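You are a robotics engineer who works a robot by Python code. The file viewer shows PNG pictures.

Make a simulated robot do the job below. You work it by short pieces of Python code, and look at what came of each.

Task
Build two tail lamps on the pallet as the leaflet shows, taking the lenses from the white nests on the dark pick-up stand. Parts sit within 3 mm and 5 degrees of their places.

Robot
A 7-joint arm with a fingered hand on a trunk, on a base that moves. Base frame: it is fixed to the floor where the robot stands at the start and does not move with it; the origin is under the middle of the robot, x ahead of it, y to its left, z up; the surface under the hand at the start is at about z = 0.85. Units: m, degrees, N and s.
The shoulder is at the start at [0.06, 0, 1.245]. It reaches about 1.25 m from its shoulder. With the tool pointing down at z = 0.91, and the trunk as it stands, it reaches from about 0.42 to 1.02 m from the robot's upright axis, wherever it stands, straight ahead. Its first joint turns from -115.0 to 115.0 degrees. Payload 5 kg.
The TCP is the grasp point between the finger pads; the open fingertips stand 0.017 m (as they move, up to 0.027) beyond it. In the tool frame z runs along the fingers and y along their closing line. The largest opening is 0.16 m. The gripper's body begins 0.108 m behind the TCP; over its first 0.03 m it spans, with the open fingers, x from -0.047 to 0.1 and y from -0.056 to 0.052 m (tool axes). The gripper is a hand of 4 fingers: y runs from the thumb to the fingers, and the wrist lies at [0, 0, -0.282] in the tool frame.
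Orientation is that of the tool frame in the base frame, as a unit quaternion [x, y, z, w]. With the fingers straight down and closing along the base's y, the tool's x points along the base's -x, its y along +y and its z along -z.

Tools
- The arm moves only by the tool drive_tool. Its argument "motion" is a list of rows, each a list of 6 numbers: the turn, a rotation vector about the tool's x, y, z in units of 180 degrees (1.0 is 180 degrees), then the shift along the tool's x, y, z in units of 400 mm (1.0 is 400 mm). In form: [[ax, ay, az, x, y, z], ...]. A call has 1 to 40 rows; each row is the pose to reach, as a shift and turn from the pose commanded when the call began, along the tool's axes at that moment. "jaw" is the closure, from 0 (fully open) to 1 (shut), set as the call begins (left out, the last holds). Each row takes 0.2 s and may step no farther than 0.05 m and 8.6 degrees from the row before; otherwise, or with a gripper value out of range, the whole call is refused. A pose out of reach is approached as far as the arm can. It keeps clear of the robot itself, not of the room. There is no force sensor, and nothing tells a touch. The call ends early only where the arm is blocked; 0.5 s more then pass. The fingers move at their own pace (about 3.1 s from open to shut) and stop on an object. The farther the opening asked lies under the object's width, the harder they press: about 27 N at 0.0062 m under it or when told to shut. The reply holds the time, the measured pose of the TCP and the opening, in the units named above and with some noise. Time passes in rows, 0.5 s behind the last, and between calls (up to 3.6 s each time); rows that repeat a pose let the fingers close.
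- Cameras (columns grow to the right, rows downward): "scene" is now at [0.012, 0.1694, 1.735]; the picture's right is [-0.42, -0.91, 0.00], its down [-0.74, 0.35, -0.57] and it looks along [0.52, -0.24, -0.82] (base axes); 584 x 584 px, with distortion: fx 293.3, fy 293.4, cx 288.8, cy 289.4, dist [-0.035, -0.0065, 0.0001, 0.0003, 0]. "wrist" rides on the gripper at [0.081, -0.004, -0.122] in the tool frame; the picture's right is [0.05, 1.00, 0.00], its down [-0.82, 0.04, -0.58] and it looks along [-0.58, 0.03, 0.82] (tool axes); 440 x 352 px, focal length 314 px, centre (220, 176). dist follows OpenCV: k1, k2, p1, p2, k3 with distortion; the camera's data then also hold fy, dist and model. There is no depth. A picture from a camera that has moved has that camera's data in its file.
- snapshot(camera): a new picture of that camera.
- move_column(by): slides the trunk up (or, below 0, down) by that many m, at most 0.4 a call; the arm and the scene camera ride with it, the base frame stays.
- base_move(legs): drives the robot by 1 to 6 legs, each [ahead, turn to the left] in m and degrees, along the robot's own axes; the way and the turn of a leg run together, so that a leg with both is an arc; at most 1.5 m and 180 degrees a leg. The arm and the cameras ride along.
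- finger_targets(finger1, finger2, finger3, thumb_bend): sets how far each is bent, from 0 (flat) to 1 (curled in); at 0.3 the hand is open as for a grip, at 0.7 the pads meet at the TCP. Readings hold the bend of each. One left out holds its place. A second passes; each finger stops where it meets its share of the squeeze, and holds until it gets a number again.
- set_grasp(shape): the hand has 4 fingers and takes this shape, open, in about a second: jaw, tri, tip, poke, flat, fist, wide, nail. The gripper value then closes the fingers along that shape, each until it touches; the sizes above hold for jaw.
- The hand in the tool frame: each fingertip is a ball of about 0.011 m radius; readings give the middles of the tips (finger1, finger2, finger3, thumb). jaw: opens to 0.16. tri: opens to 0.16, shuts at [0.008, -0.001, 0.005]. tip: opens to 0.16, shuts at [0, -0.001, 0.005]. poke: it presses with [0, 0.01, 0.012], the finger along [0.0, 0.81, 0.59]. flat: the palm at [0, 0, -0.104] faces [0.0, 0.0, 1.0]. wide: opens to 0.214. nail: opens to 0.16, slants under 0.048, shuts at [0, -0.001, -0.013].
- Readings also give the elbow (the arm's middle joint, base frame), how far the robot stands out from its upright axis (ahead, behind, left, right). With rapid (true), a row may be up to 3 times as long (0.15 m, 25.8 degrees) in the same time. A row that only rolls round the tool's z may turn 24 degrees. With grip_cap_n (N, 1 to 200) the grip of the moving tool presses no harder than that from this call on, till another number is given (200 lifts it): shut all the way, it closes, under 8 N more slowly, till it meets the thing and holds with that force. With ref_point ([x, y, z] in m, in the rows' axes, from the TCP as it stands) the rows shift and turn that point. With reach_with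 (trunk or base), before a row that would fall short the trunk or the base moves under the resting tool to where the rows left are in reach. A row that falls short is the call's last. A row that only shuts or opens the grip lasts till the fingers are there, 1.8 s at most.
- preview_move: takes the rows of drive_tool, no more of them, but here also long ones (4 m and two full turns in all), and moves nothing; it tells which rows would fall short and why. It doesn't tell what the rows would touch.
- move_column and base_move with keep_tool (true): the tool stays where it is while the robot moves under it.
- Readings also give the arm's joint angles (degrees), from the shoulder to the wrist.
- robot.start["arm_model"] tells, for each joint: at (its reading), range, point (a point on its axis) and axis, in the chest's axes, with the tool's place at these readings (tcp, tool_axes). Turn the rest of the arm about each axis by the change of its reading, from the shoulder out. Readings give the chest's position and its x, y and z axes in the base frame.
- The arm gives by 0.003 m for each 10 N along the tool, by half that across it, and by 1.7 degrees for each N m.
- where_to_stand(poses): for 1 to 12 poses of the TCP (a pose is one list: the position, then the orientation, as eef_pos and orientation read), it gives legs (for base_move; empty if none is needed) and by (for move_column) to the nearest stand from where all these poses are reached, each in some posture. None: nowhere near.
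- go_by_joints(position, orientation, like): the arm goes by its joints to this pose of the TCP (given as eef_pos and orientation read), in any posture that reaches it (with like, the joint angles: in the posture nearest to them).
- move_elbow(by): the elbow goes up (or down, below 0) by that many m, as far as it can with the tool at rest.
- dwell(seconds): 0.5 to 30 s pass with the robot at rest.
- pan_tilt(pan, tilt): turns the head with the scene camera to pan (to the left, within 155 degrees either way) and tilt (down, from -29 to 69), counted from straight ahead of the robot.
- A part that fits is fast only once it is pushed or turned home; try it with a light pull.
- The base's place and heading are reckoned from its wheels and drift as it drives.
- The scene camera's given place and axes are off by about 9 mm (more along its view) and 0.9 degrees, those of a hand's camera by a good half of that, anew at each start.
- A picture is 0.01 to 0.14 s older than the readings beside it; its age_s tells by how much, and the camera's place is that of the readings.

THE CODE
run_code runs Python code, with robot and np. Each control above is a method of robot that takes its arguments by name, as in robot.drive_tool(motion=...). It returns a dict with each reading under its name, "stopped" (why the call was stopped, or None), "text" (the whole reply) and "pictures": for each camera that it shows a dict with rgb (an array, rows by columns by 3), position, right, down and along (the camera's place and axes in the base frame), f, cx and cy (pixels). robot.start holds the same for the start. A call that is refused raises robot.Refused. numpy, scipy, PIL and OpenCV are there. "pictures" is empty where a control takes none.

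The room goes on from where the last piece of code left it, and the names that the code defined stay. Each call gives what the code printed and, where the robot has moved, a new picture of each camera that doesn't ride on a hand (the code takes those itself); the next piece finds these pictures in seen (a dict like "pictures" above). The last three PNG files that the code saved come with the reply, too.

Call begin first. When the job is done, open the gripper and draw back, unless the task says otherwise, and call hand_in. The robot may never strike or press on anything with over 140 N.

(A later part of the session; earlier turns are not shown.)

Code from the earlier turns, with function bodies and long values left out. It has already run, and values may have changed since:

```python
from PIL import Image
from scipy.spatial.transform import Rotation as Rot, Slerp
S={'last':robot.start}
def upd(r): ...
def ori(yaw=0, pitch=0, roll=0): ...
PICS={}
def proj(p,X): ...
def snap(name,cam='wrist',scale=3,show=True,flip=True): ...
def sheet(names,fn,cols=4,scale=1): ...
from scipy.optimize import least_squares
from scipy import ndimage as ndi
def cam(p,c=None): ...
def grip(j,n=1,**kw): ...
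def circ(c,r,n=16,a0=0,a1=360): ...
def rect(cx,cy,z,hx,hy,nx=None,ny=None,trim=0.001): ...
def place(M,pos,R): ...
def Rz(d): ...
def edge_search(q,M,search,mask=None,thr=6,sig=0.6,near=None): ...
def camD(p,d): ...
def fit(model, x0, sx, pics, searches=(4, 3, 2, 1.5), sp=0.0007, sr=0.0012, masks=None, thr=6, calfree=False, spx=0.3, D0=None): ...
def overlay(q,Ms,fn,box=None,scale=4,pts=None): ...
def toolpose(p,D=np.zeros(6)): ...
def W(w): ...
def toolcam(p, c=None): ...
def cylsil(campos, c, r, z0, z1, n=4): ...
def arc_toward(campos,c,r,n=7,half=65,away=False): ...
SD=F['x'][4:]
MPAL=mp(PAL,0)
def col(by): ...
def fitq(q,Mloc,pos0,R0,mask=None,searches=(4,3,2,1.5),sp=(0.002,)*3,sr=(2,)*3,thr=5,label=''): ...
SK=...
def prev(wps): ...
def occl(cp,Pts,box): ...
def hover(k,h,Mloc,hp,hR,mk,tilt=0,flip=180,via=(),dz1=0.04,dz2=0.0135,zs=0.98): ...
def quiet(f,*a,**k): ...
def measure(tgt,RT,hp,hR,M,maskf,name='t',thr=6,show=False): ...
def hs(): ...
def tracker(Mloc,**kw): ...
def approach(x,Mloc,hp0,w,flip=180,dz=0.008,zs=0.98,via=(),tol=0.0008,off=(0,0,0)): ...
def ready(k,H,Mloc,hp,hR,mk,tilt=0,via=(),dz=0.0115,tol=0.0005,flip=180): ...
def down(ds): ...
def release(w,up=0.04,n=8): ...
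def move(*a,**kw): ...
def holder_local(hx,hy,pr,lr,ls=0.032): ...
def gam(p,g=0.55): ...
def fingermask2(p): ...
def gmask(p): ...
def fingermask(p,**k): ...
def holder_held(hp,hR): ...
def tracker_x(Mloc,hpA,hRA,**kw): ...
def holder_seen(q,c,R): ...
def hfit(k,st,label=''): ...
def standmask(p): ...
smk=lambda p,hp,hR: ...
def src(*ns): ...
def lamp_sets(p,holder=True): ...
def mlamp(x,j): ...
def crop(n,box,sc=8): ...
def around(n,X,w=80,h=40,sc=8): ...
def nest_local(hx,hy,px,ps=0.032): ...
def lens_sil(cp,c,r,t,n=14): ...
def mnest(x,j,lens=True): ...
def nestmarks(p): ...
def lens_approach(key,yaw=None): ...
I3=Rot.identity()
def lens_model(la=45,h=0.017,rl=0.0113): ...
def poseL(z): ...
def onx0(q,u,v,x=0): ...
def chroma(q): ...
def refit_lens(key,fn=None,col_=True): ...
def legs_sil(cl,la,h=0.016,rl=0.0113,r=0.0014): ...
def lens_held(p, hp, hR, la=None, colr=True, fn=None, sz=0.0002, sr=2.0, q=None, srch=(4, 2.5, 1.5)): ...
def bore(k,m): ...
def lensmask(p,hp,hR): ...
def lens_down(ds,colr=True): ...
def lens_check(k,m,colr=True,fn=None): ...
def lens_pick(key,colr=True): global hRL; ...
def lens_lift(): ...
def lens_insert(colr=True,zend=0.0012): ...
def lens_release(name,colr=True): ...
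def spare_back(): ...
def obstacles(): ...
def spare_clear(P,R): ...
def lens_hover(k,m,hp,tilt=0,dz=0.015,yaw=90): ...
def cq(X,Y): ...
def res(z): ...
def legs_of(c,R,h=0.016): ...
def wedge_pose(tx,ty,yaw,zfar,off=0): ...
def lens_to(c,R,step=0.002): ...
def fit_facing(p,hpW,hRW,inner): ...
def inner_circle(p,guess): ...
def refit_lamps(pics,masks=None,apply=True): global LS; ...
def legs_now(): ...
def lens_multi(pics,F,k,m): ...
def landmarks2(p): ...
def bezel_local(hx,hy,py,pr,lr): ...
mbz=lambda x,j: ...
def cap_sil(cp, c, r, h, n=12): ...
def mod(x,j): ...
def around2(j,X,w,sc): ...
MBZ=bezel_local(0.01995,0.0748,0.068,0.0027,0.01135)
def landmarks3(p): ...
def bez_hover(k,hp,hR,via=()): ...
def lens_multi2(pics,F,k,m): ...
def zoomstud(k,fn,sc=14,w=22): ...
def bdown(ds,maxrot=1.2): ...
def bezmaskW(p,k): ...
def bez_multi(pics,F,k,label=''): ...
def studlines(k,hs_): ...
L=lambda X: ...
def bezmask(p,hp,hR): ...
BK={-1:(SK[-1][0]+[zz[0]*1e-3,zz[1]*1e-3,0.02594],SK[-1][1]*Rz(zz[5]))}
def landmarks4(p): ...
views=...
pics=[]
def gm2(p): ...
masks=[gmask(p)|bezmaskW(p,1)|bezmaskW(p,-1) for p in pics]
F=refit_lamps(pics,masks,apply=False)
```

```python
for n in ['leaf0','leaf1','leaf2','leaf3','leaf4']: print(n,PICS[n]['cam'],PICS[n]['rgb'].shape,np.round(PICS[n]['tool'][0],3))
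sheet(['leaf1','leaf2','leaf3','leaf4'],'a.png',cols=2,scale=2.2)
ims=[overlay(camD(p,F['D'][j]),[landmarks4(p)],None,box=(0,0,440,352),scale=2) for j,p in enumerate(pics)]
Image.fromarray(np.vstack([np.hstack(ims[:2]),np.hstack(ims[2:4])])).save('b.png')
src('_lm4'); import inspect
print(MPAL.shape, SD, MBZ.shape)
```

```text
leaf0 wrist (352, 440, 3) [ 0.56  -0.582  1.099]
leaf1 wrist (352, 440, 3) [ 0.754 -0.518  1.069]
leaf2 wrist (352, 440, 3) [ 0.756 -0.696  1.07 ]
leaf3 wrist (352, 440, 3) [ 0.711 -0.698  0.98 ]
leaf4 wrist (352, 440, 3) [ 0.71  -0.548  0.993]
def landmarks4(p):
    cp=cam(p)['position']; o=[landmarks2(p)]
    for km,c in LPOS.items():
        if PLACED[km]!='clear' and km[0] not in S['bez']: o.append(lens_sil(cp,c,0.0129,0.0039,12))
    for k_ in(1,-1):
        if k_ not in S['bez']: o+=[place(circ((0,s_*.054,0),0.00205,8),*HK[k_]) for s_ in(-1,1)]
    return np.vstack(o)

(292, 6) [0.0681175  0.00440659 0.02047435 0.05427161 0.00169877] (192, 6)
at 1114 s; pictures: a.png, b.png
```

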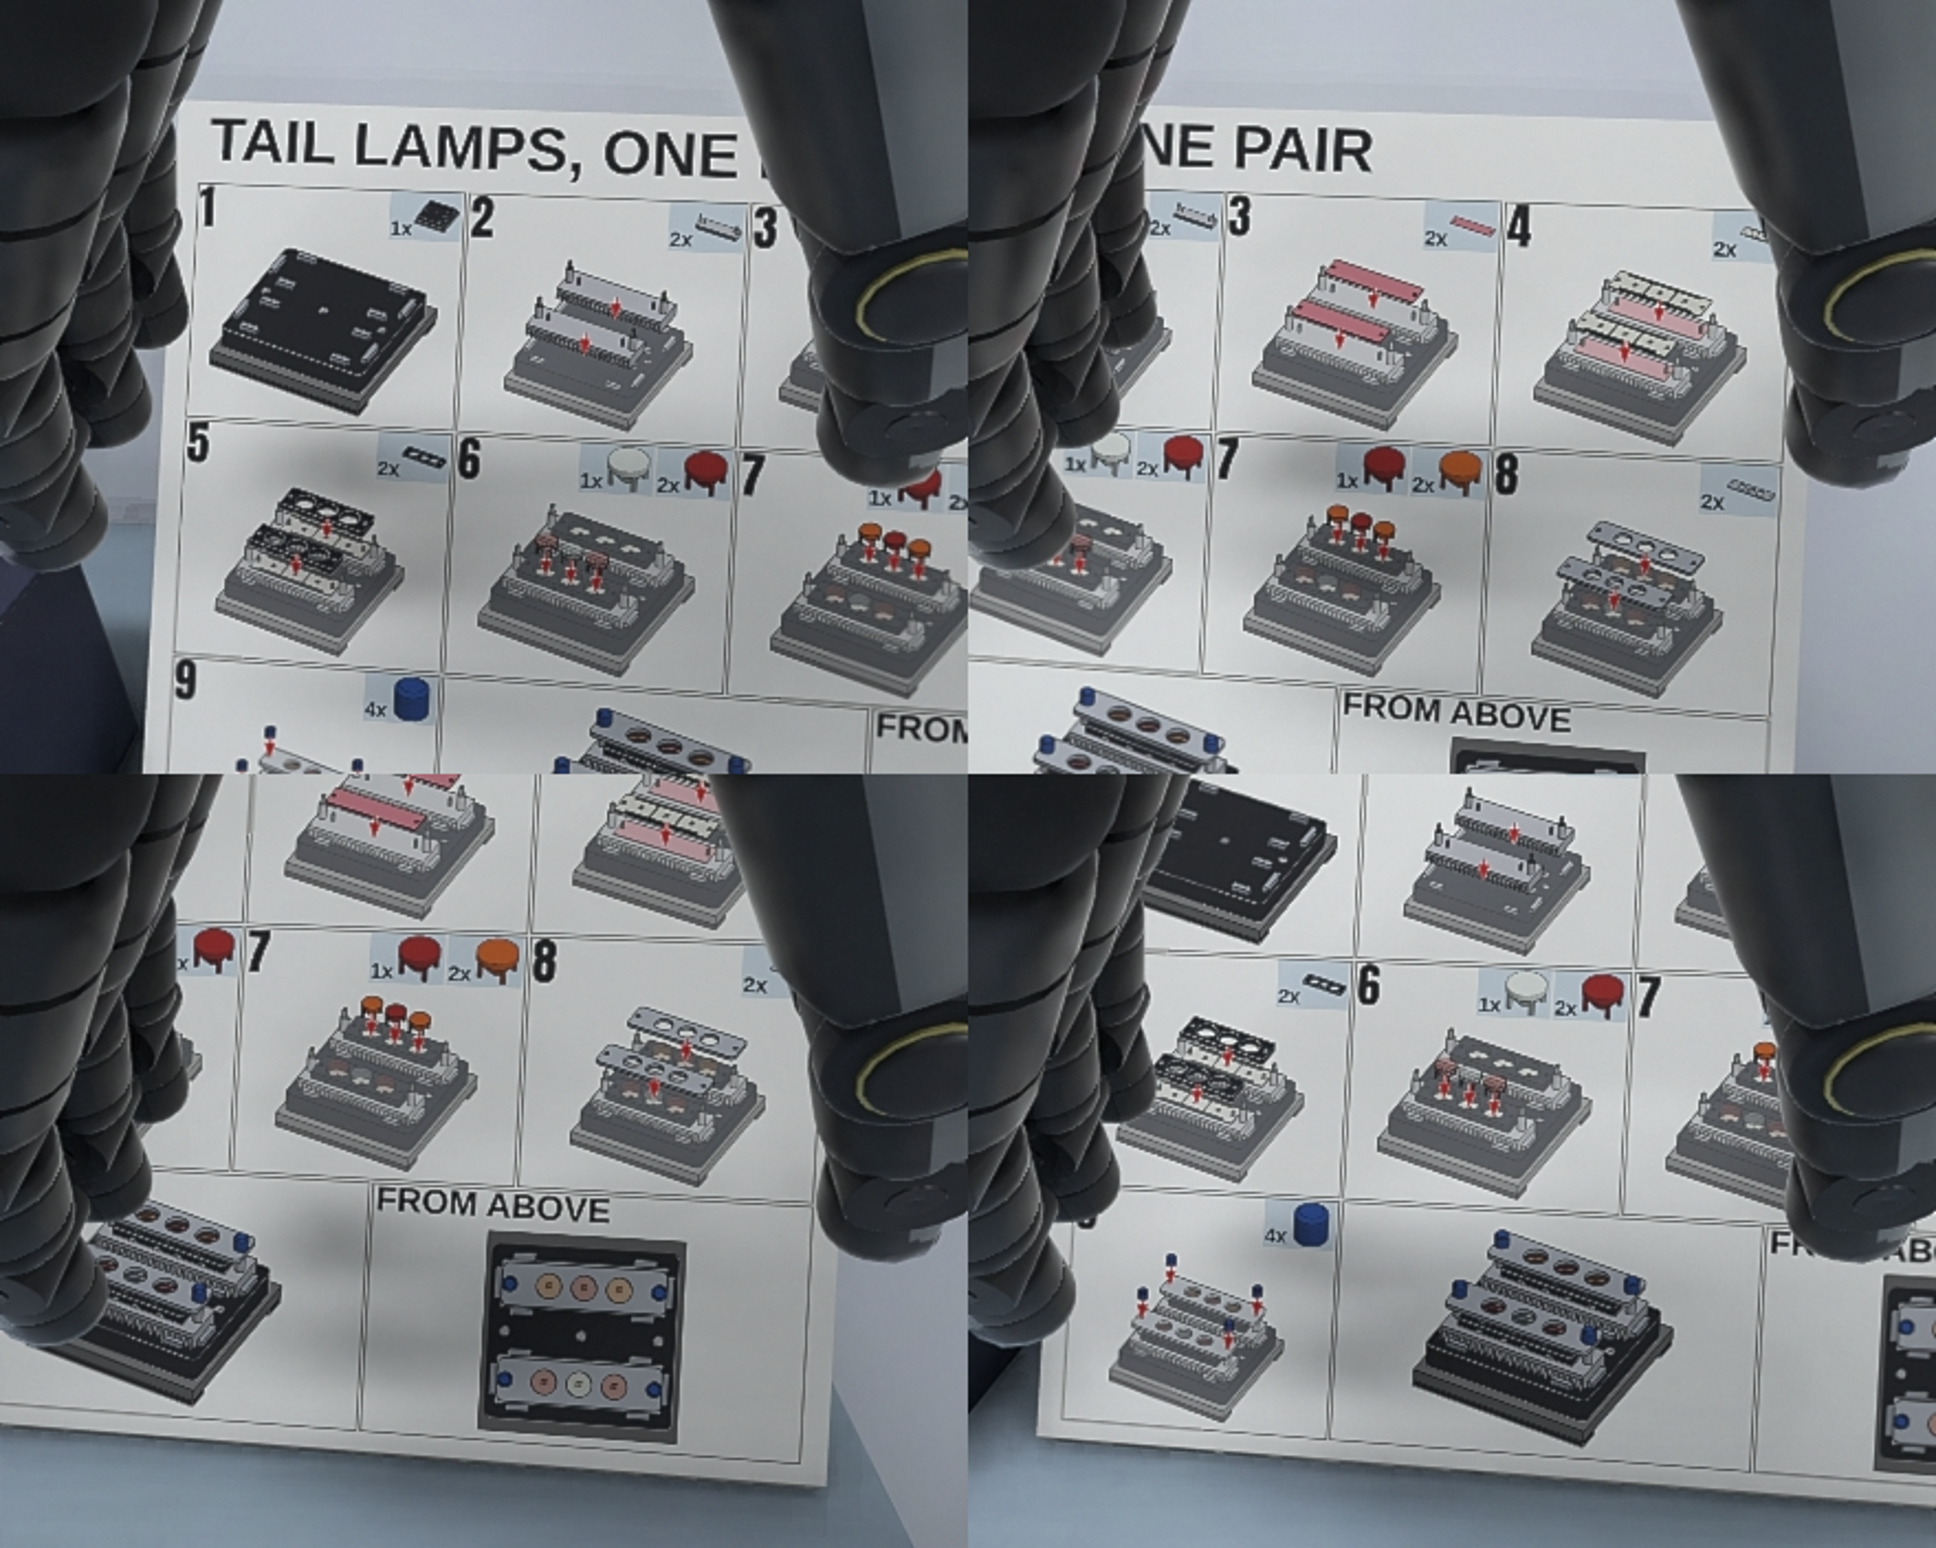

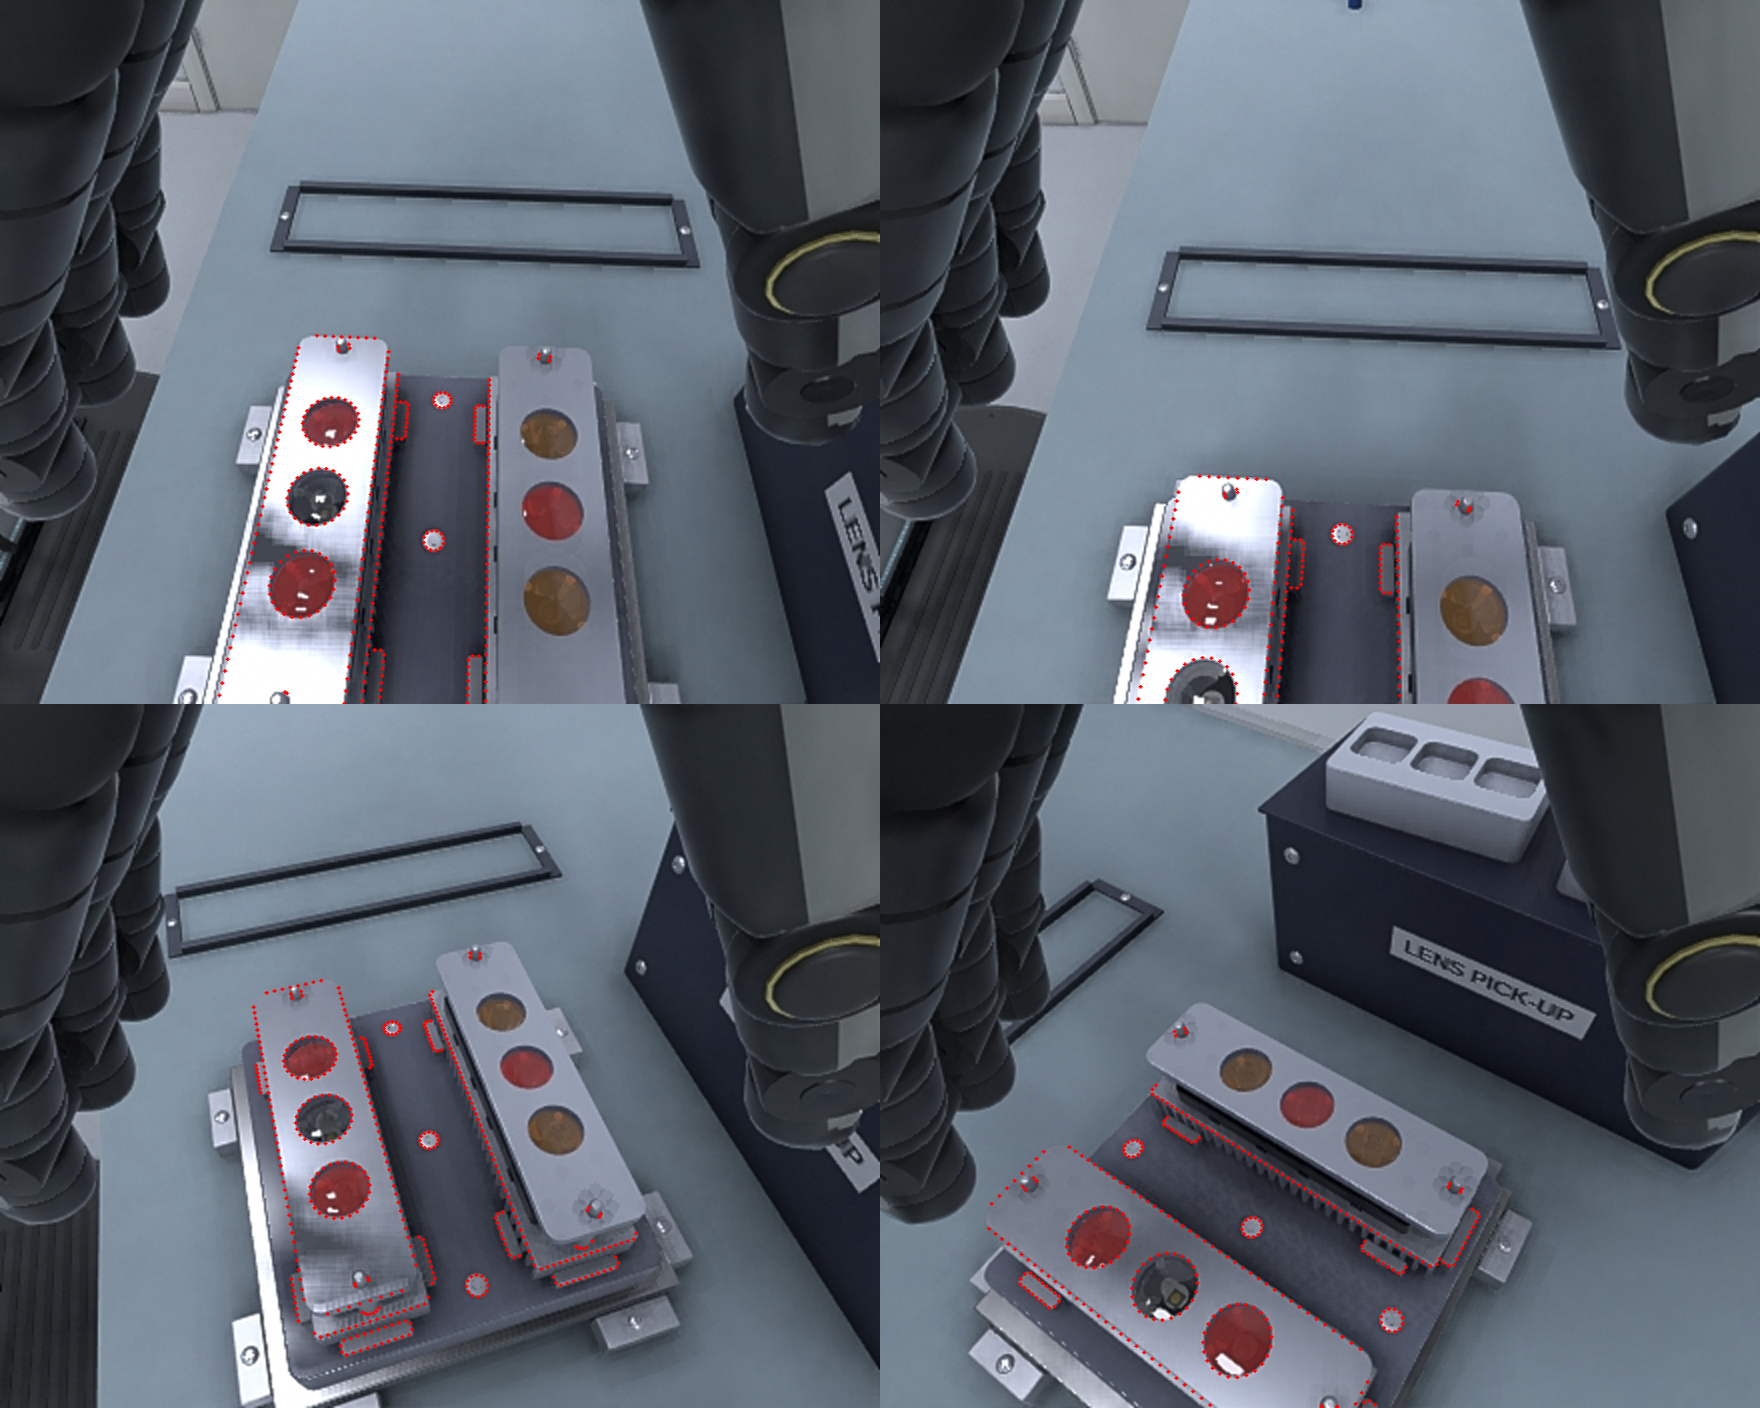

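```python
BK[1]=(SK[1][0]+[0,0,0.0259],SK[1][1])
def bezmodel(cl,hw=0.01995,hl=0.0748,rh=0.01135):
    # cl: camera in bezel axes. far-side top edges (true silhouettes) and hole rims
    o=[circ((0,i*.032,0),rh,24) for i in(-1,0,1)]
    o.append(rect(0,0,0,hw,hl,8,40,0.007))
    return np.vstack(o)
def stud_sil(cp,c,r=0.0024,h=0.0067):
    # c: foot of the stud on the bezel's top
    return np.vstack([cylsil(cp,c,r,c[2]+0.0012,c[2]+h-0.0015,4),arc_toward(cp,np.array(c)+[0,0,h-0.0008],r,5,55,away=True)])
def palvis(cp):
    M=MPAL; m=np.zeros(len(M),bool)
    for k_,(c,R) in SK.items():
        m|=occl(cp,M[:,:3],(c-[0,0,.0075],R,(.0228,.0758,.0085)))|occl(cp,M[:,:3],(c+[0,0,.0235],R,(.021,.076,.0035)))|occl(cp,M[:,:3],(c+[0,0,.010],R,(.02,.061,.011)))
    return M[~m]
def sinkvis(cp,k):
    M0=rect(0,0,0,0.022,0.075,16,50,0.002); M=place(M0,*SK[k]); m=np.zeros(len(M),bool)
    for k_,(c,R) in SK.items():
        m|=occl(cp,M[:,:3],(c+[0,0,.0235],R,(.0212,.076,.0037)))|occl(cp,M[:,:3],(c+[0,0,.011],R,(.02,.061,.010)))
        for s_ in(-1,1): m|=occl(cp,M[:,:3],(c+R.apply([0,s_*.068,.011]),R,(.005,.005,.0105)))
    return M0[~m]
def joint(pics,masks=None,apply=False):
    cps=[cam(p)['position'] for p in pics]; PV=[palvis(c) for c in cps]; SV=[{k_:sinkvis(c,k_) for k_ in(1,-1)} for c in cps]
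    def un(x,i,k_):
        d=x[9*i:9*i+9]; s=(SK[k_][0]+[d[0],d[1],0],SK[k_][1]*Rz(d[2])); b=(BK[k_][0]+d[3:6],Rot.from_rotvec(np.radians(d[6:9]))*BK[k_][1]); return s,b
    def mod(x,j):
        o=[PV[j]]; B=bezmodel(None,*(np.array([0.01995,0.0748,0.01135])+x[18:21]))
        for i,k_ in enumerate((1,-1)):
            s,b=un(x,i,k_); o.append(place(B,*b))
            if len(SV[j][k_]): o.append(place(SV[j][k_],*s))
        return np.vstack(o)
    F=fit(mod,np.zeros(21),([.001,.001,.5]+[.001,.001,.001,.5,1.5,.5])*2+[.0002]*3,pics,sp=0.0015,sr=0.002,masks=masks or [gmask(p) for p in pics],thr=5,searches=(4,2.5,1.5,1.5))
    for i,k_ in enumerate((1,-1)):
        s,b=un(F['x'],i,k_); print(k_,'sink',np.round(F['x'][9*i:9*i+3]*[1e3,1e3,1],2),'bezel-sink',np.round((b[0]-s[0])*1e3,2),'rot',np.round(np.degrees(b[1].as_rotvec()),2),'sinkyaw',round(np.degrees(s[1].as_rotvec()[2]),2))
    print('size',np.round(F['x'][18:]*1e3,2),'rms',round(F['rms'],3),F['n']); print(np.round(F['D']*1e3,1))
    F['mods']=[mod(F['x'],j) for j in range(len(pics))]
    if apply:
        for i,k_ in enumerate((1,-1)): SK[k_],BK[k_]=un(F['x'],i,k_)
    return F
FJ=joint(pics)
ims=[overlay(camD(p,FJ['D'][j]),[FJ['mods'][j]],None,box=(90,100,380,352),scale=3) for j,p in enumerate(pics)]
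Image.fromarray(np.vstack([np.hstack([ims[0],ims[4]]),np.hstack(ims[2:4])])).save('b.png')
print([ (j['at'],j['range']) for j in robot.start['arm_model']['joints']] if isinstance(robot.start['arm_model'],dict) and 'joints' in robot.start['arm_model'] else robot.start['arm_model'])
```

```text
1 sink [0.04 0.14 0.06] bezel-sink [ 0.31 -0.28 26.4 ] rot [-0.07 -0.48 -0.39] sinkyaw -0.26
-1 sink [0.1  0.05 0.11] bezel-sink [-0.45 -0.07 26.44] rot [-0.32 -1.24 -0.27] sinkyaw -0.23
size [-0.07 -0.04 -0.05] rms 0.138 2154
[[ 1.4 -0.  -0.1 -0.3  0.7  1.8]
 [ 0.7 -0.2  0.9 -0.2  0.5  2.6]
 [ 0.2  0.6  0.  -1.2 -0.9  0.7]
 [ 1.6 -1.3 -1.  -2.1  0.3 -0.2]
 [-0.3  1.2 -0.2  1.8 -0.5  0.8]]
{'at': [54.26, 22.1, 27.37, 111.26, -13.07, 49.65, -110.08], 'range': [[-112.0, 112.0], [-18.0, 155.0], [-147.0, 147.0], [2.0, 147.0], [-164.0, 164.0], [-115.0, 115.0], [-172.0, 172.0]], 'point': [[0.0599, 0.0001, -0.0999], [0.0599, 0.0001, 0.0001], [0.0928, -0.0456, 0.1388], [0.2065, -0.1696, 0.4482], [0.3343, -0.2267, 0.3848], [0.5587, -0.3086, 0.182], [0.5587, -0.3086, 0.112]], 'axis': [[0.0001, -0.0001, -1.0], [0.8116, 0.5842, 0.0], [0.2197, -0.3053, 0.9266], [0.472, 0.8645, 0.1729], [0.716, -0.2615, -0.6473], [0.3434, 0.9392, 0.0005], [0.0004, 0.0004, -1.0]], 'slides': [False, False, False, False, False, False, False], 'tcp': [0.5588, -0.3085, -0.0997], 'tool_axes': [[-1.0, 0.0, -0.0004], [0.0, 1.0, 0.0004], [0.0004, 0.0004, -1.0]]}
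at 1114 s; pictures: b.png
```

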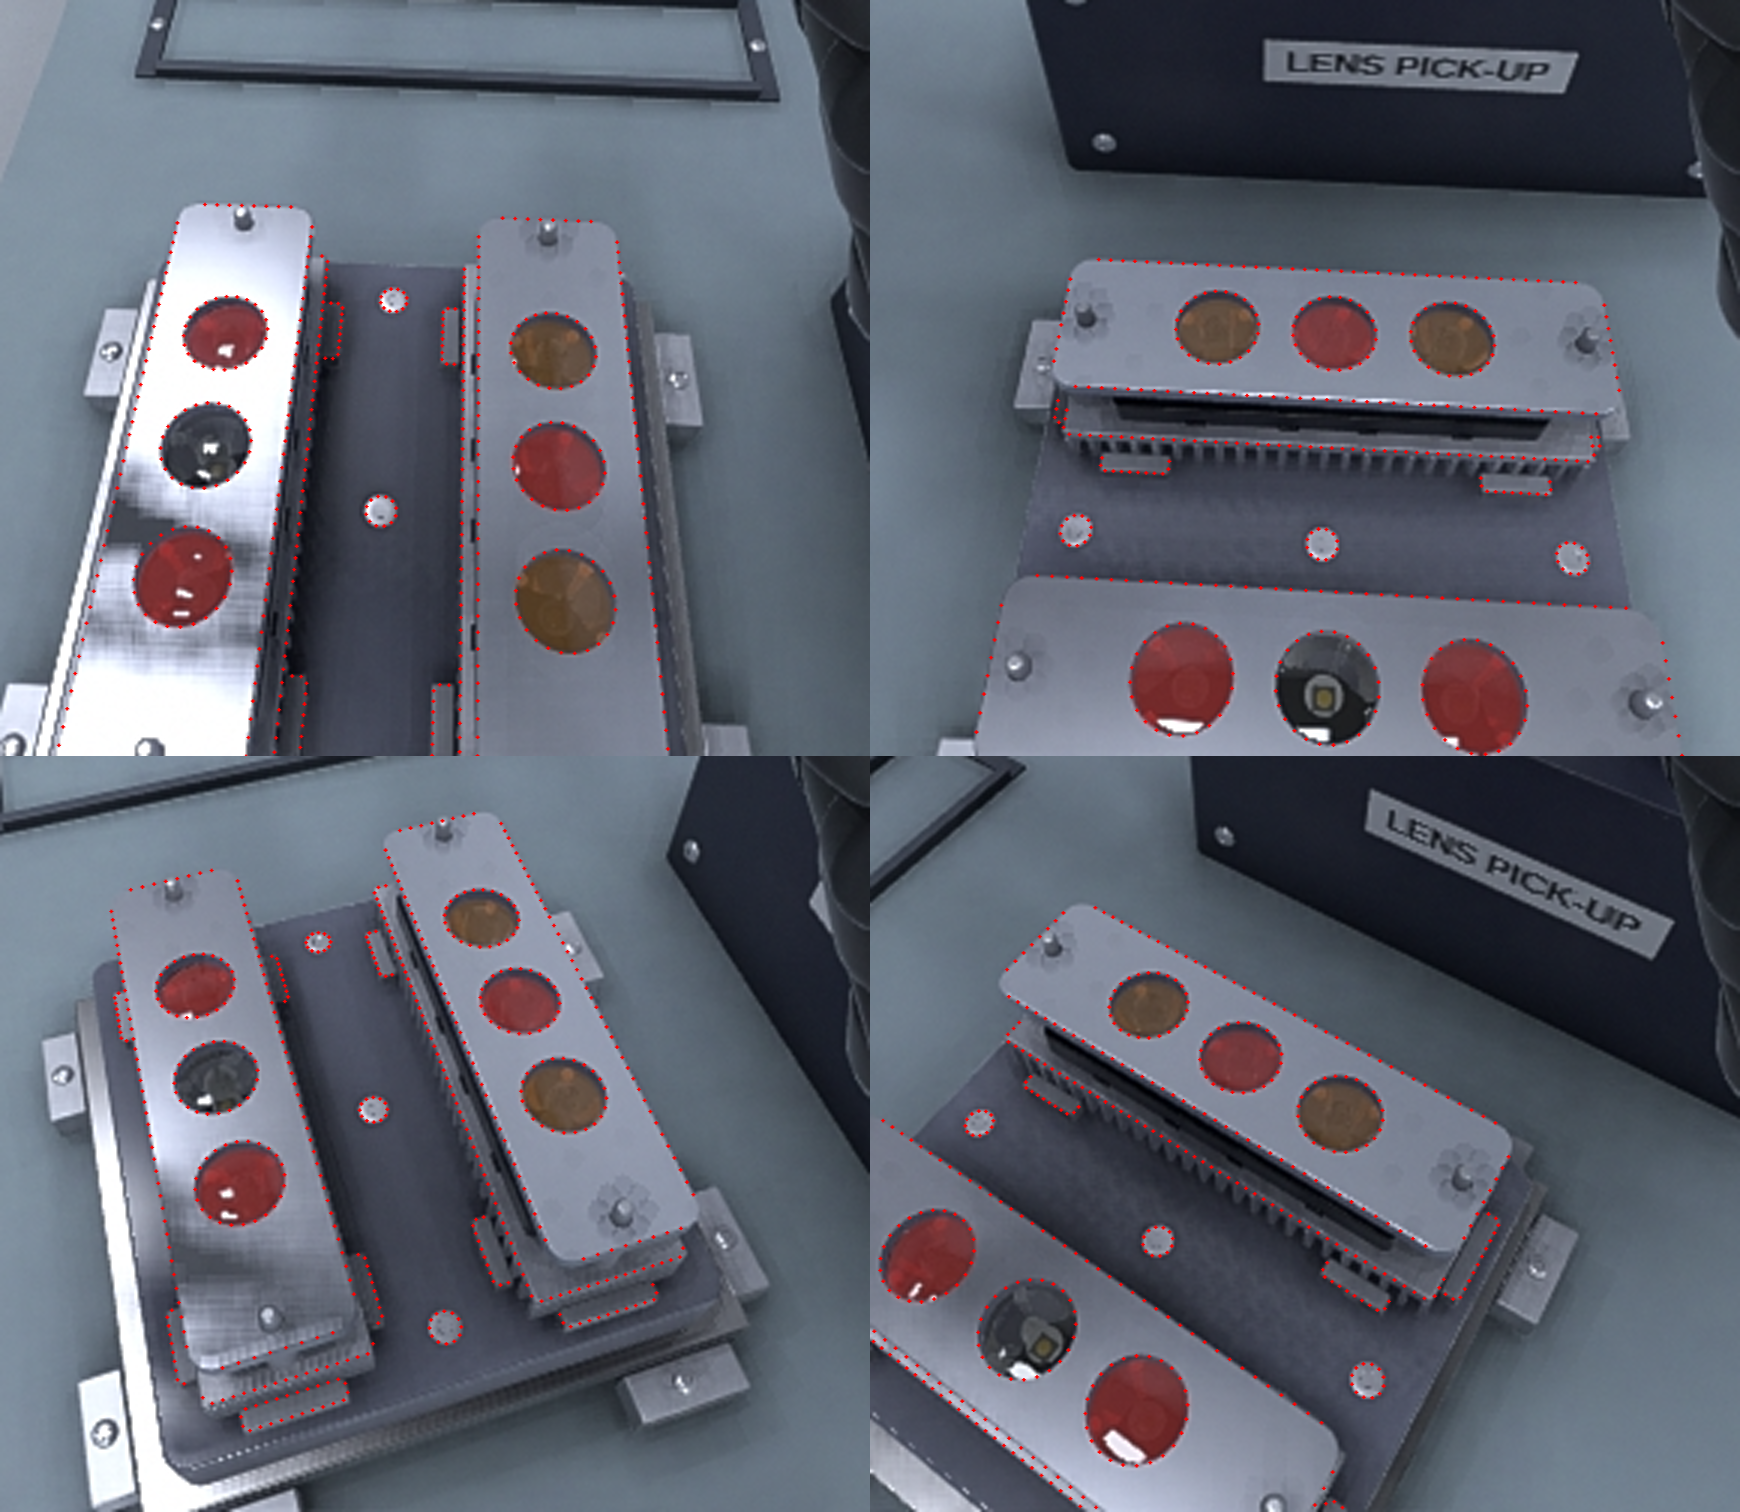

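```python
FJ=joint(pics,apply=True)
wps=[([0.55,-0.30,1.05],ori(45)),([0.50,-0.58,1.0],ori(60))]
print(prev(wps+[([0.517,-0.61,0.86],ori(60)),([0.43,-0.64,0.86],ori(60)),([0.43,-0.64,0.86],ori(90))]))
```

```text
1 sink [0.04 0.14 0.06] bezel-sink [ 0.31 -0.28 26.4 ] rot [-0.07 -0.48 -0.39] sinkyaw -0.26
-1 sink [0.1  0.05 0.11] bezel-sink [-0.45 -0.07 26.44] rot [-0.32 -1.24 -0.27] sinkyaw -0.23
size [-0.07 -0.04 -0.05] rms 0.138 2154
[[ 1.4 -0.  -0.1 -0.3  0.7  1.8]
 [ 0.7 -0.2  0.9 -0.2  0.5  2.6]
 [ 0.2  0.6  0.  -1.2 -0.9  0.7]
 [ 1.6 -1.3 -1.  -2.1  0.3 -0.2]
 [-0.3  1.2 -0.2  1.8 -0.5  0.8]]
every row is in reach
fingertips at the last pose, as now bent (base frame): [[0.339, -0.67, 0.854], [0.339, -0.64, 0.854], [0.339, -0.61, 0.854], [0.523, -0.64, 0.856]]
at 1114 s; pictures: scene
```

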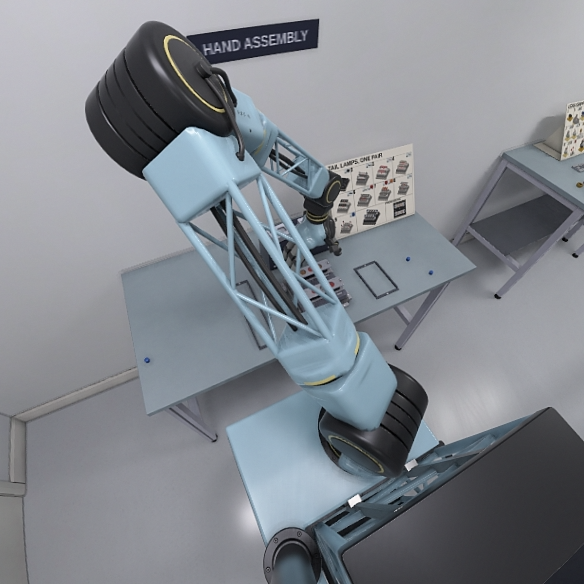

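```python
move(wps=wps,step=0.04,hold=1)
cp_=[]
for i,(P,y) in enumerate([([0.49,-0.60,0.93],20),([0.47,-0.62,0.92],60),([0.46,-0.63,0.91],100)]):
    move(P,ori(y),step=0.03,hold=2); cp_.append(snap('q%d'%i,show=False))
sheet(['q0','q1','q2'],'a.png',cols=3,scale=1.5)
```

```text
t=1117.5 pos=[0.5003, -0.582, 1.0004] yaw/pitch/roll=[60.2, -0.2, 0.1] w=0.16 stopped=None j=[24.0, 52.1, -44.0, 92.1, -137.4, -53.7, -53.3] err mm [ 0.3 -2.   0.4]
t=1119.4 pos=[0.4907, -0.5995, 0.9295] yaw/pitch/roll=[19.8, -0.0, 0.0] w=0.16 stopped=None j=[24.1, 60.8, -47.6, 90.3, -126.8, -53.8, -20.3] err mm [ 0.7  0.5 -0.5]
t=1121.2 pos=[0.469, -0.6193, 0.9212] yaw/pitch/roll=[60.3, 0.3, -0.2] w=0.16 stopped=None j=[30.6, 58.5, -40.3, 89.4, -133.5, -50.0, -58.8] err mm [-1.   0.7  1.2]
t=1122.8 pos=[0.4597, -0.6296, 0.9106] yaw/pitch/roll=[100.1, 0.1, -0.2] w=0.16 stopped=None j=[36.9, 56.7, -31.9, 88.7, -141.6, -45.9, -94.6] err mm [-0.3  0.4  0.6]
at 1123 s; pictures: scene, a.png
```

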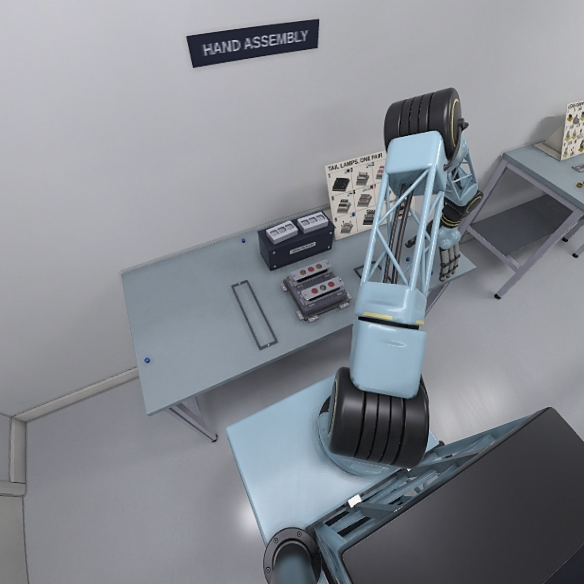

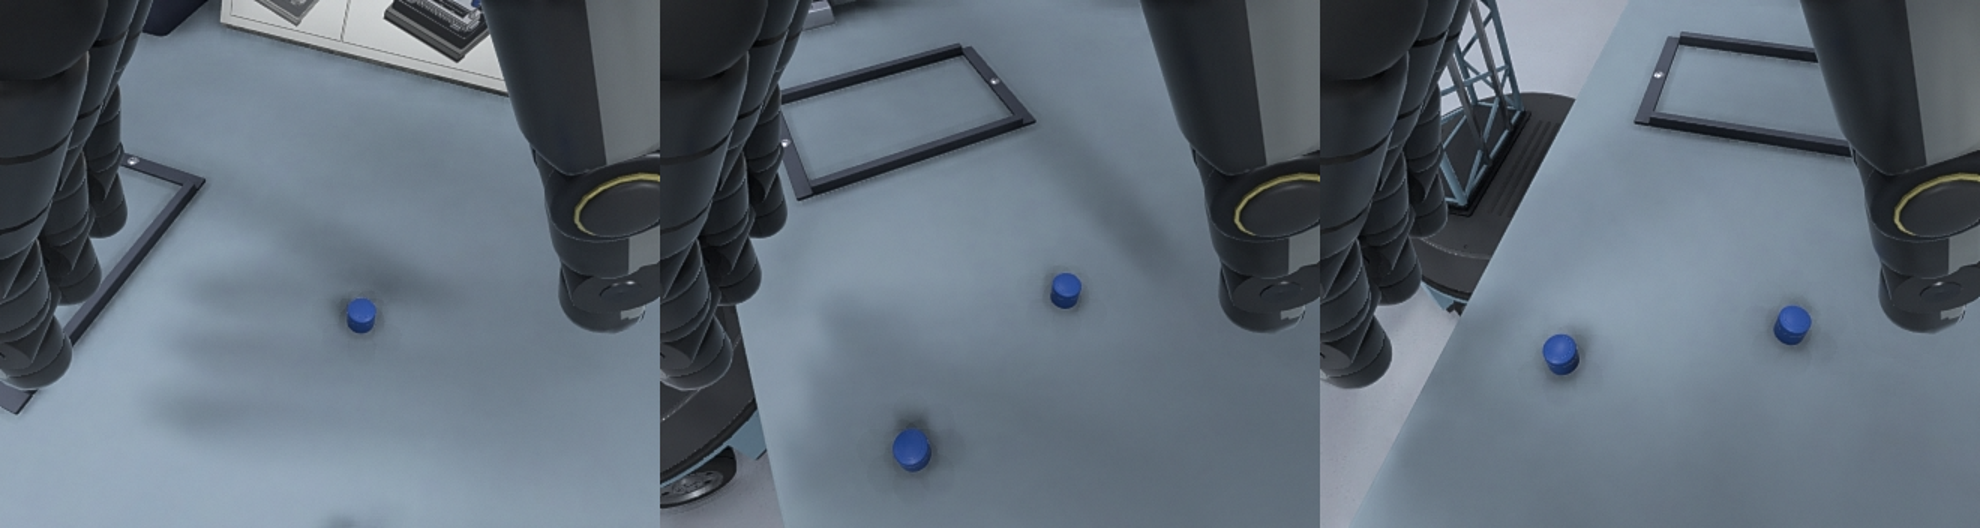

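```python
def blueblobs(p,mn=60):
    im=p['rgb'].astype(int); m=(im[...,2]-im[...,1]>35)&(im[...,2]>1.9*im[...,0])
    l,n=ndi.label(ndi.binary_opening(m)); return [np.array(ndi.center_of_mass(l==i))[::-1]+.5 for i in range(1,n+1) if (l==i).sum()>mn]
def onplane(q,uv,z):
    # invert the projection numerically
    o=least_squares(lambda x:proj(q,np.array([[x[0],x[1],z]]))[0]-uv,q['position'][:2]+q['along'][:2]*(z-q['position'][2])/q['along'][2]); return np.r_[o.x,z]
for p in cp_: print([np.round(onplane(cam(p),b,0.856),4) for b in blueblobs(p)])
c0=[np.r_[np.mean([x for p in cp_ for x in [onplane(cam(p),b,0.856) for b in blueblobs(p)] if (x[0]<0.47)==near],0)[:2],0.8616] for near in(True,False)]
cps=[cam(p)['position'] for p in cp_]
def mod(x,j): return np.vstack([cap_sil(cps[j],c0[i]+[x[2*i],x[2*i+1],x[4]],0.0069+x[5],0.0108+x[6]) for i in(0,1)])
F=fit(mod,np.zeros(7),[.003]*5+[.0004,.001],cp_,searches=(6,4,2,1.5),sp=0.0008,sr=0.0015)
print(np.round(F['x']*1e3,2),np.round(F['sd']*1e3,2),F['rms'],F['n']); print(np.round(F['D']*1e3,1))
CAPS=[c0[i]+[F['x'][2*i],F['x'][2*i+1],F['x'][4]] for i in(0,1)]; print(CAPS)
ims=[]
for j,i in((0,1),(1,0),(1,1),(2,0)):
    q=camD(cp_[j],F['D'][j]); u,v=(np.array([440,352])-proj(q,CAPS[i]-[0,0,.005])[0]).astype(int)
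    ims.append(np.vstack([overlay(q,[mod(F['x'],j)],None,box=(u-20,v-20,u+20,v+20),scale=12),crop('q%d'%j,(u-20,v-20,u+20,v+20),12)]))
Image.fromarray(np.hstack(ims)).save('a.png')
```

```text
[array([ 0.5205, -0.6067,  0.856 ])]
[array([ 0.4252, -0.6419,  0.856 ]), array([ 0.5218, -0.6053,  0.856 ])]
[array([ 0.4229, -0.6405,  0.856 ]), array([ 0.5195, -0.6039,  0.856 ])]
[ 0.84 -1.64 -1.38 -1.36  1.81 -0.06  0.21] [0.53 0.59 0.81 0.8  1.63 0.06 0.19] 0.06682418343505908 170
[[ 0.2  0.6 -0.3 -0.4  0.2 -0. ]
 [ 0.6 -0.1  0.4  0.1  0.8  0. ]
 [-0.1 -0.7 -0.1  0.5 -0.2  0.3]]
[array([ 0.42489153, -0.64287767,  0.86341018]), array([ 0.51922092, -0.60665348,  0.86341018])]
at 1123 s; pictures: a.png
```

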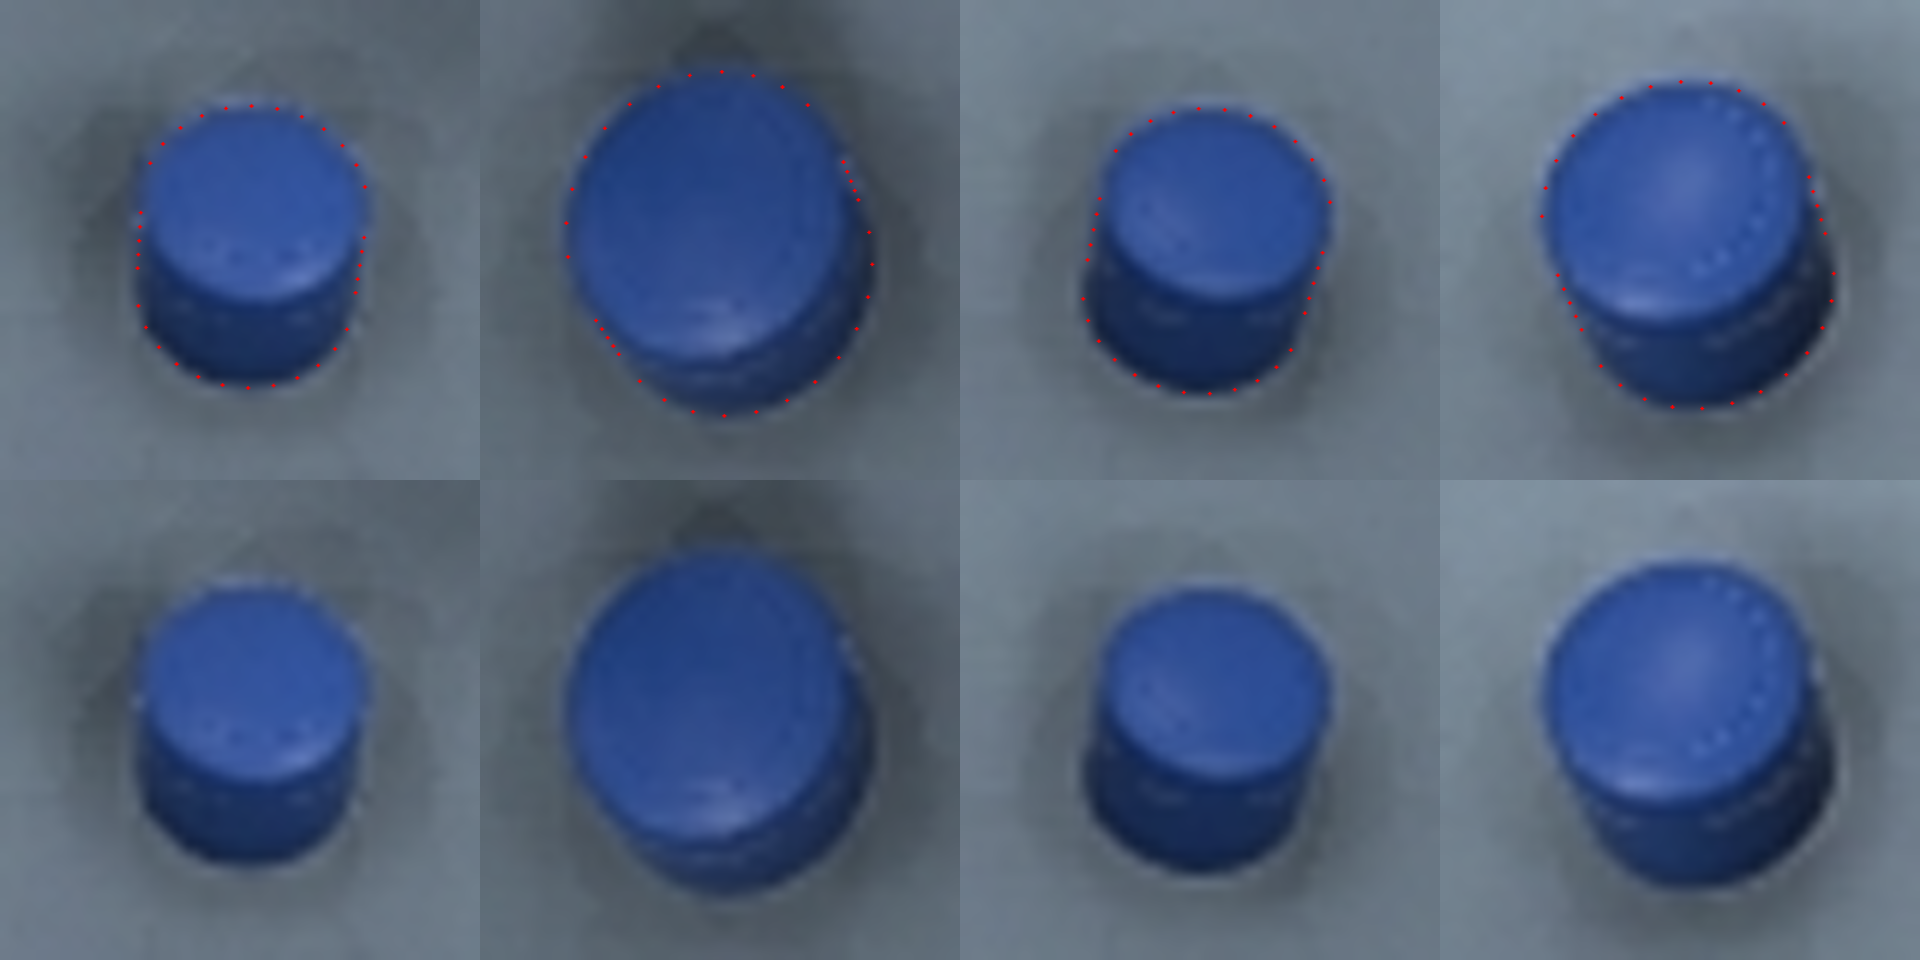

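```python
CR,CH=0.0069,0.011
move([0.44,-0.64,0.93],ori(90),step=0.02)
r=upd(robot.set_grasp(shape='nail')); r=grip(W(0.016),10,grip_cap_n=200); print(r['width'],r['fingertips'])
CAPS[0][2]=CAPS[1][2]=0.8616
cA=np.r_[np.mean([onplane(cam(p),blueblobs(p)[0] if p is cp_[1] else blueblobs(p)[0],0.856) for p in cp_[2:]],0)[:2],0.8616]; print(cA)
move(np.r_[CAPS[0][:2]+[-0.0016,0.001],0.8616+0.016],ori(90),step=0.015,hold=2)
p=snap('a')
```

```text
t=1123.6 pos=[0.4396, -0.6384, 0.929] yaw/pitch/roll=[90.0, 0.2, -0.3] w=0.16 stopped=None j=[37.0, 55.5, -34.1, 89.6, -140.6, -47.3, -87.0] err mm [-0.4  1.6 -1. ]
0.016 [[0.0291, 0.1253, -0.0148], [-0.0013, 0.0185, -0.0117], [-0.03, 0.1258, -0.0144], [0.0002, -0.021, -0.0147]]
[ 0.42288488 -0.64053116  0.8616    ]
t=1131.0 pos=[0.4228, -0.6441, 0.8777] yaw/pitch/roll=[90.0, 0.2, -0.3] w=0.016 stopped=None j=[39.4, 59.3, -32.1, 89.4, -138.3, -43.8, -90.0] err mm [-0.5 -2.2  0.1]
at 1131 s; pictures: scene, a.png
```

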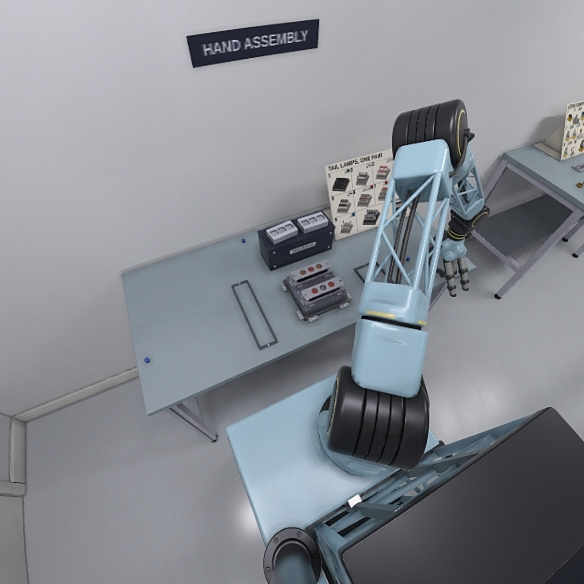

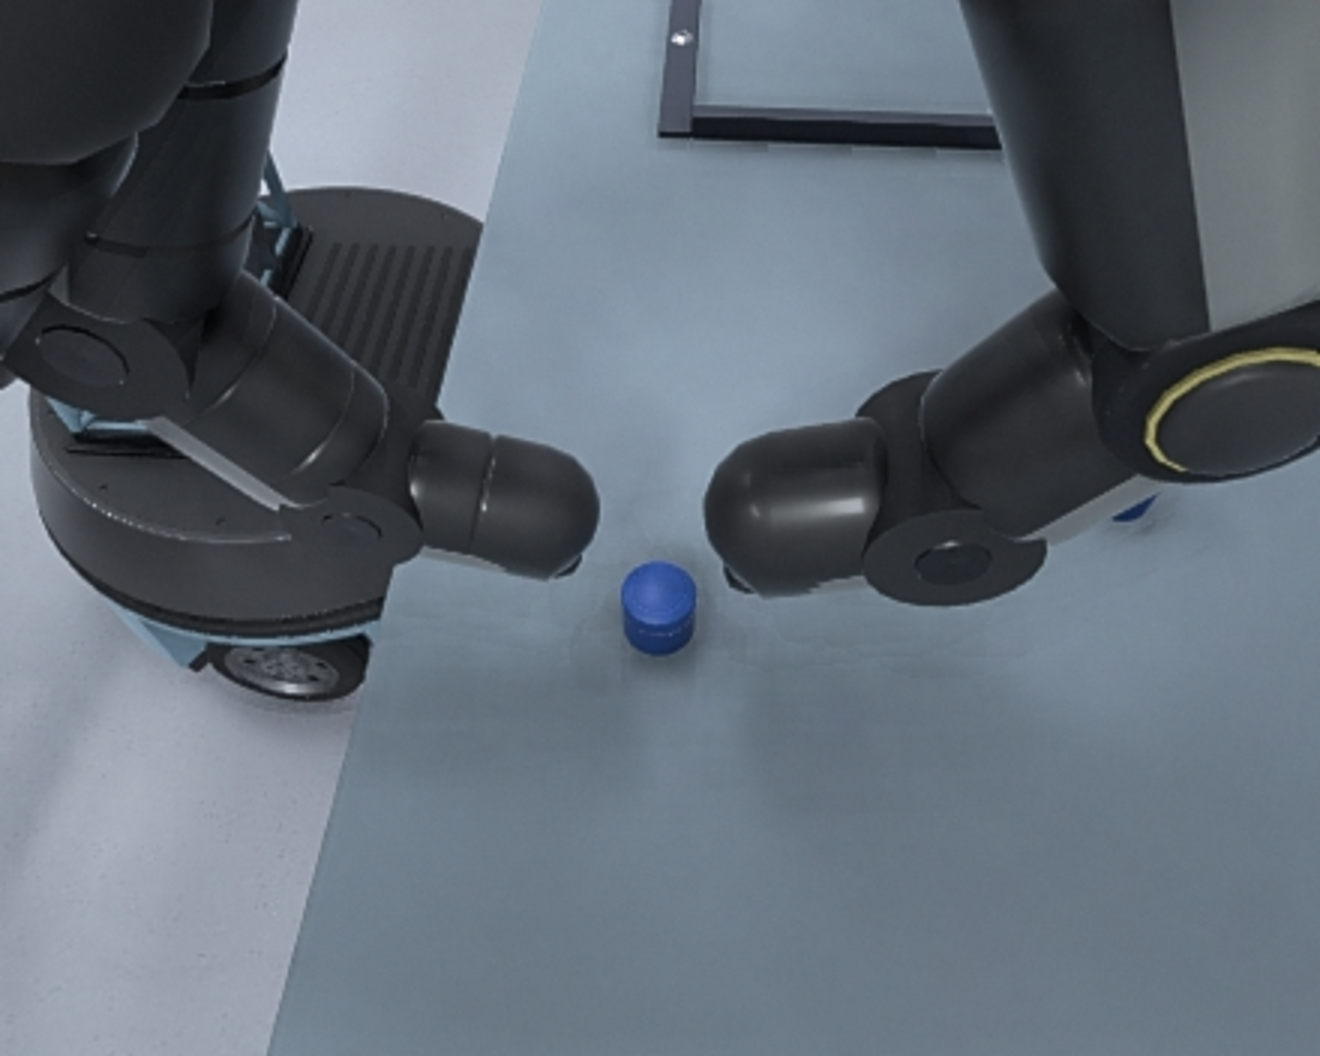

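```python
def capmodel(cl,r=None,h=None,n=14):
    return cap_sil(cl,np.zeros(3),r or CR,h or CH,n)
def ballmask(p,extra=1):
    q=toolcam(p); ft=np.array(p['reading']['fingertips']); im=ndi.gaussian_filter(p['rgb'].astype(float),(.7,.7,0))
    dark=(im.max(2)<75)&(im[...,2]-im[...,0]<17)
    return gmask(p)|ndi.binary_dilation(ndi.binary_opening(dark,iterations=2),iterations=2+extra)
def cap_tool(p,c,hR,sz=0.0005,sr=1e-3,searches=(5,3,1.5),fn=None,mask=None,verbose=False):
    q=toolcam(p); M=capmodel(hR.inv().apply(q['position']-c)); m=ballmask(p) if mask is None else mask
    f=fitq if verbose else (lambda *a,**k: quiet(fitq,*a,**k))
    c,R=f(q,M,c,hR,mask=m,searches=searches,sp=(.004,.004,sz),sr=(sr,sr,1e-3),thr=5)
    if fn:
        e,nr,ok,_=edge_search(q,place(M,c,R),1.5,m,5); S['capim']=overlay(q,[place(M,c,R)[ok]],fn if fn!=1 else None,box=(190,160,250,225),scale=10)
    return c,R
def cap_blob(p,ztop):
    t,Rt=p['tool']; q=cam(p); bs=[onplane(q,b,ztop-0.0055) for b in blueblobs(p)]
    b=min(bs,key=lambda b:np.hypot(*(b-t)[:2])); t2,Rt2=toolpose(p); return Rt2.inv().apply(np.r_[b[:2],ztop]-t2),Rt2.inv()
c,hR=cap_blob(p,0.8616); print(np.round(c*1e3,2))
for sz in(1e-6,0.005): print(np.round(cap_tool(p,c,hR,sz=sz,verbose=True,fn='b.png')[0]*1e3,2))
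print(toolpose(p)[0],p['tool'][0])
```

```text
[-2.84 -1.03 16.02]
 dpos [ 0.8  -0.22 -0.  ] drot [ 0.  0. -0.] rms 0.109 38 / 38
[-2.04 -1.25 16.02]
 dpos [ 1.23 -0.24 -0.75] drot [ 0.  0. -0.] rms 0.063 38 / 38
[-1.61 -1.27 15.27]
[ 0.4225885  -0.64341449  0.87760748] [ 0.4228 -0.6441  0.8777]
at 1131 s; pictures: b.png
```

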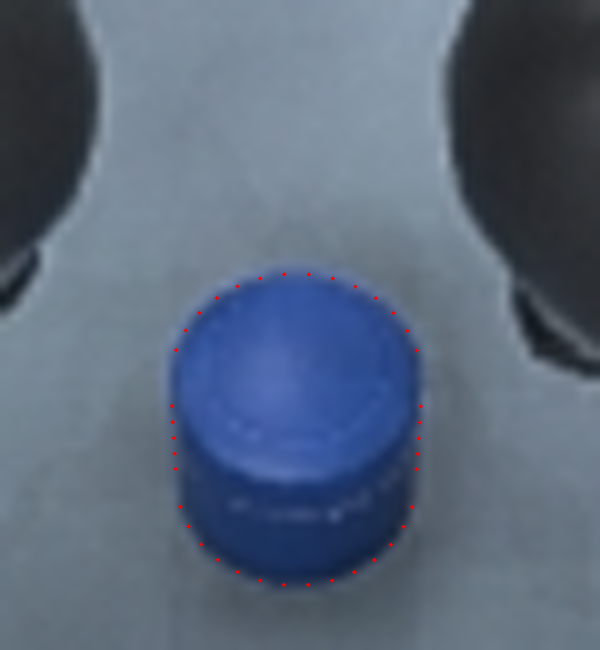

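```python
def cap_look(ztop,sz=0.0008):
    p=snap('t',show=False); t,Rt=toolpose(p)
    c=Rt.inv().apply(S['capw']-t); c,R=cap_tool(p,c,S.get('capR',I3).__class__.from_quat((Rt.inv()).as_quat()),sz=sz,fn=1,searches=(7,4,2,1.5))
    w=t+Rt.apply(c); S['capw']=np.r_[w[:2],ztop]; return c,Rt,w
def cap_servo(hp,dz,ztop,tol=0.0005,ztol=0.0006,n=20,hR0=None):
    # hp: wanted place of the cap's top centre in the tool frame; dz: stay this much higher
    for i in range(n):
        c,Rt,w=cap_look(ztop); ev=Rt.apply(np.array(hp)-c)-[0,0,dz]
        done=np.hypot(*ev[:2])<tol and abs(ev[2])<ztol
        if done or i in(0,n-1): print(' servo',i,np.round(ev*1e3,2),'cap',np.round(w,4))
        if done: return True,c
        move(S['cmd'][0]-np.where(np.abs(ev)>0.0012,0.85,0.35)*ev,verbose=False,step=0.005)
    return False,c
t,Rt=toolpose(p); S['capw']=t+Rt.apply(c); S['capw'][2]=0.8616
HPC=np.array([-0.0003,-0.0014,-0.0043])
ok,c=cap_servo(HPC,0.008,0.8616,tol=0.0008,ztol=0.001); ims=[S['capim']]
ok,c=cap_servo(HPC,0.004,0.8616,tol=0.0005,ztol=0.001); ims.append(S['capim']); print(np.round(c*1e3,2))
Image.fromarray(np.hstack(ims)).save('a.png')
```

```text
servo 0 [ 0.04 -1.49 11.83] cap [ 0.4239 -0.6416  0.8621]
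 servo 4 [-0.06 -0.27 -0.36] cap [ 0.4251 -0.6428  0.8612]
 servo 0 [-0.06 -0.27  3.65] cap [ 0.4251 -0.6428  0.8612]
 servo 3 [-0.43  0.14  0.21] cap [ 0.4239 -0.643   0.8613]
[-0.16 -1.81 -0.08]
at 1135 s; pictures: scene, a.png
```

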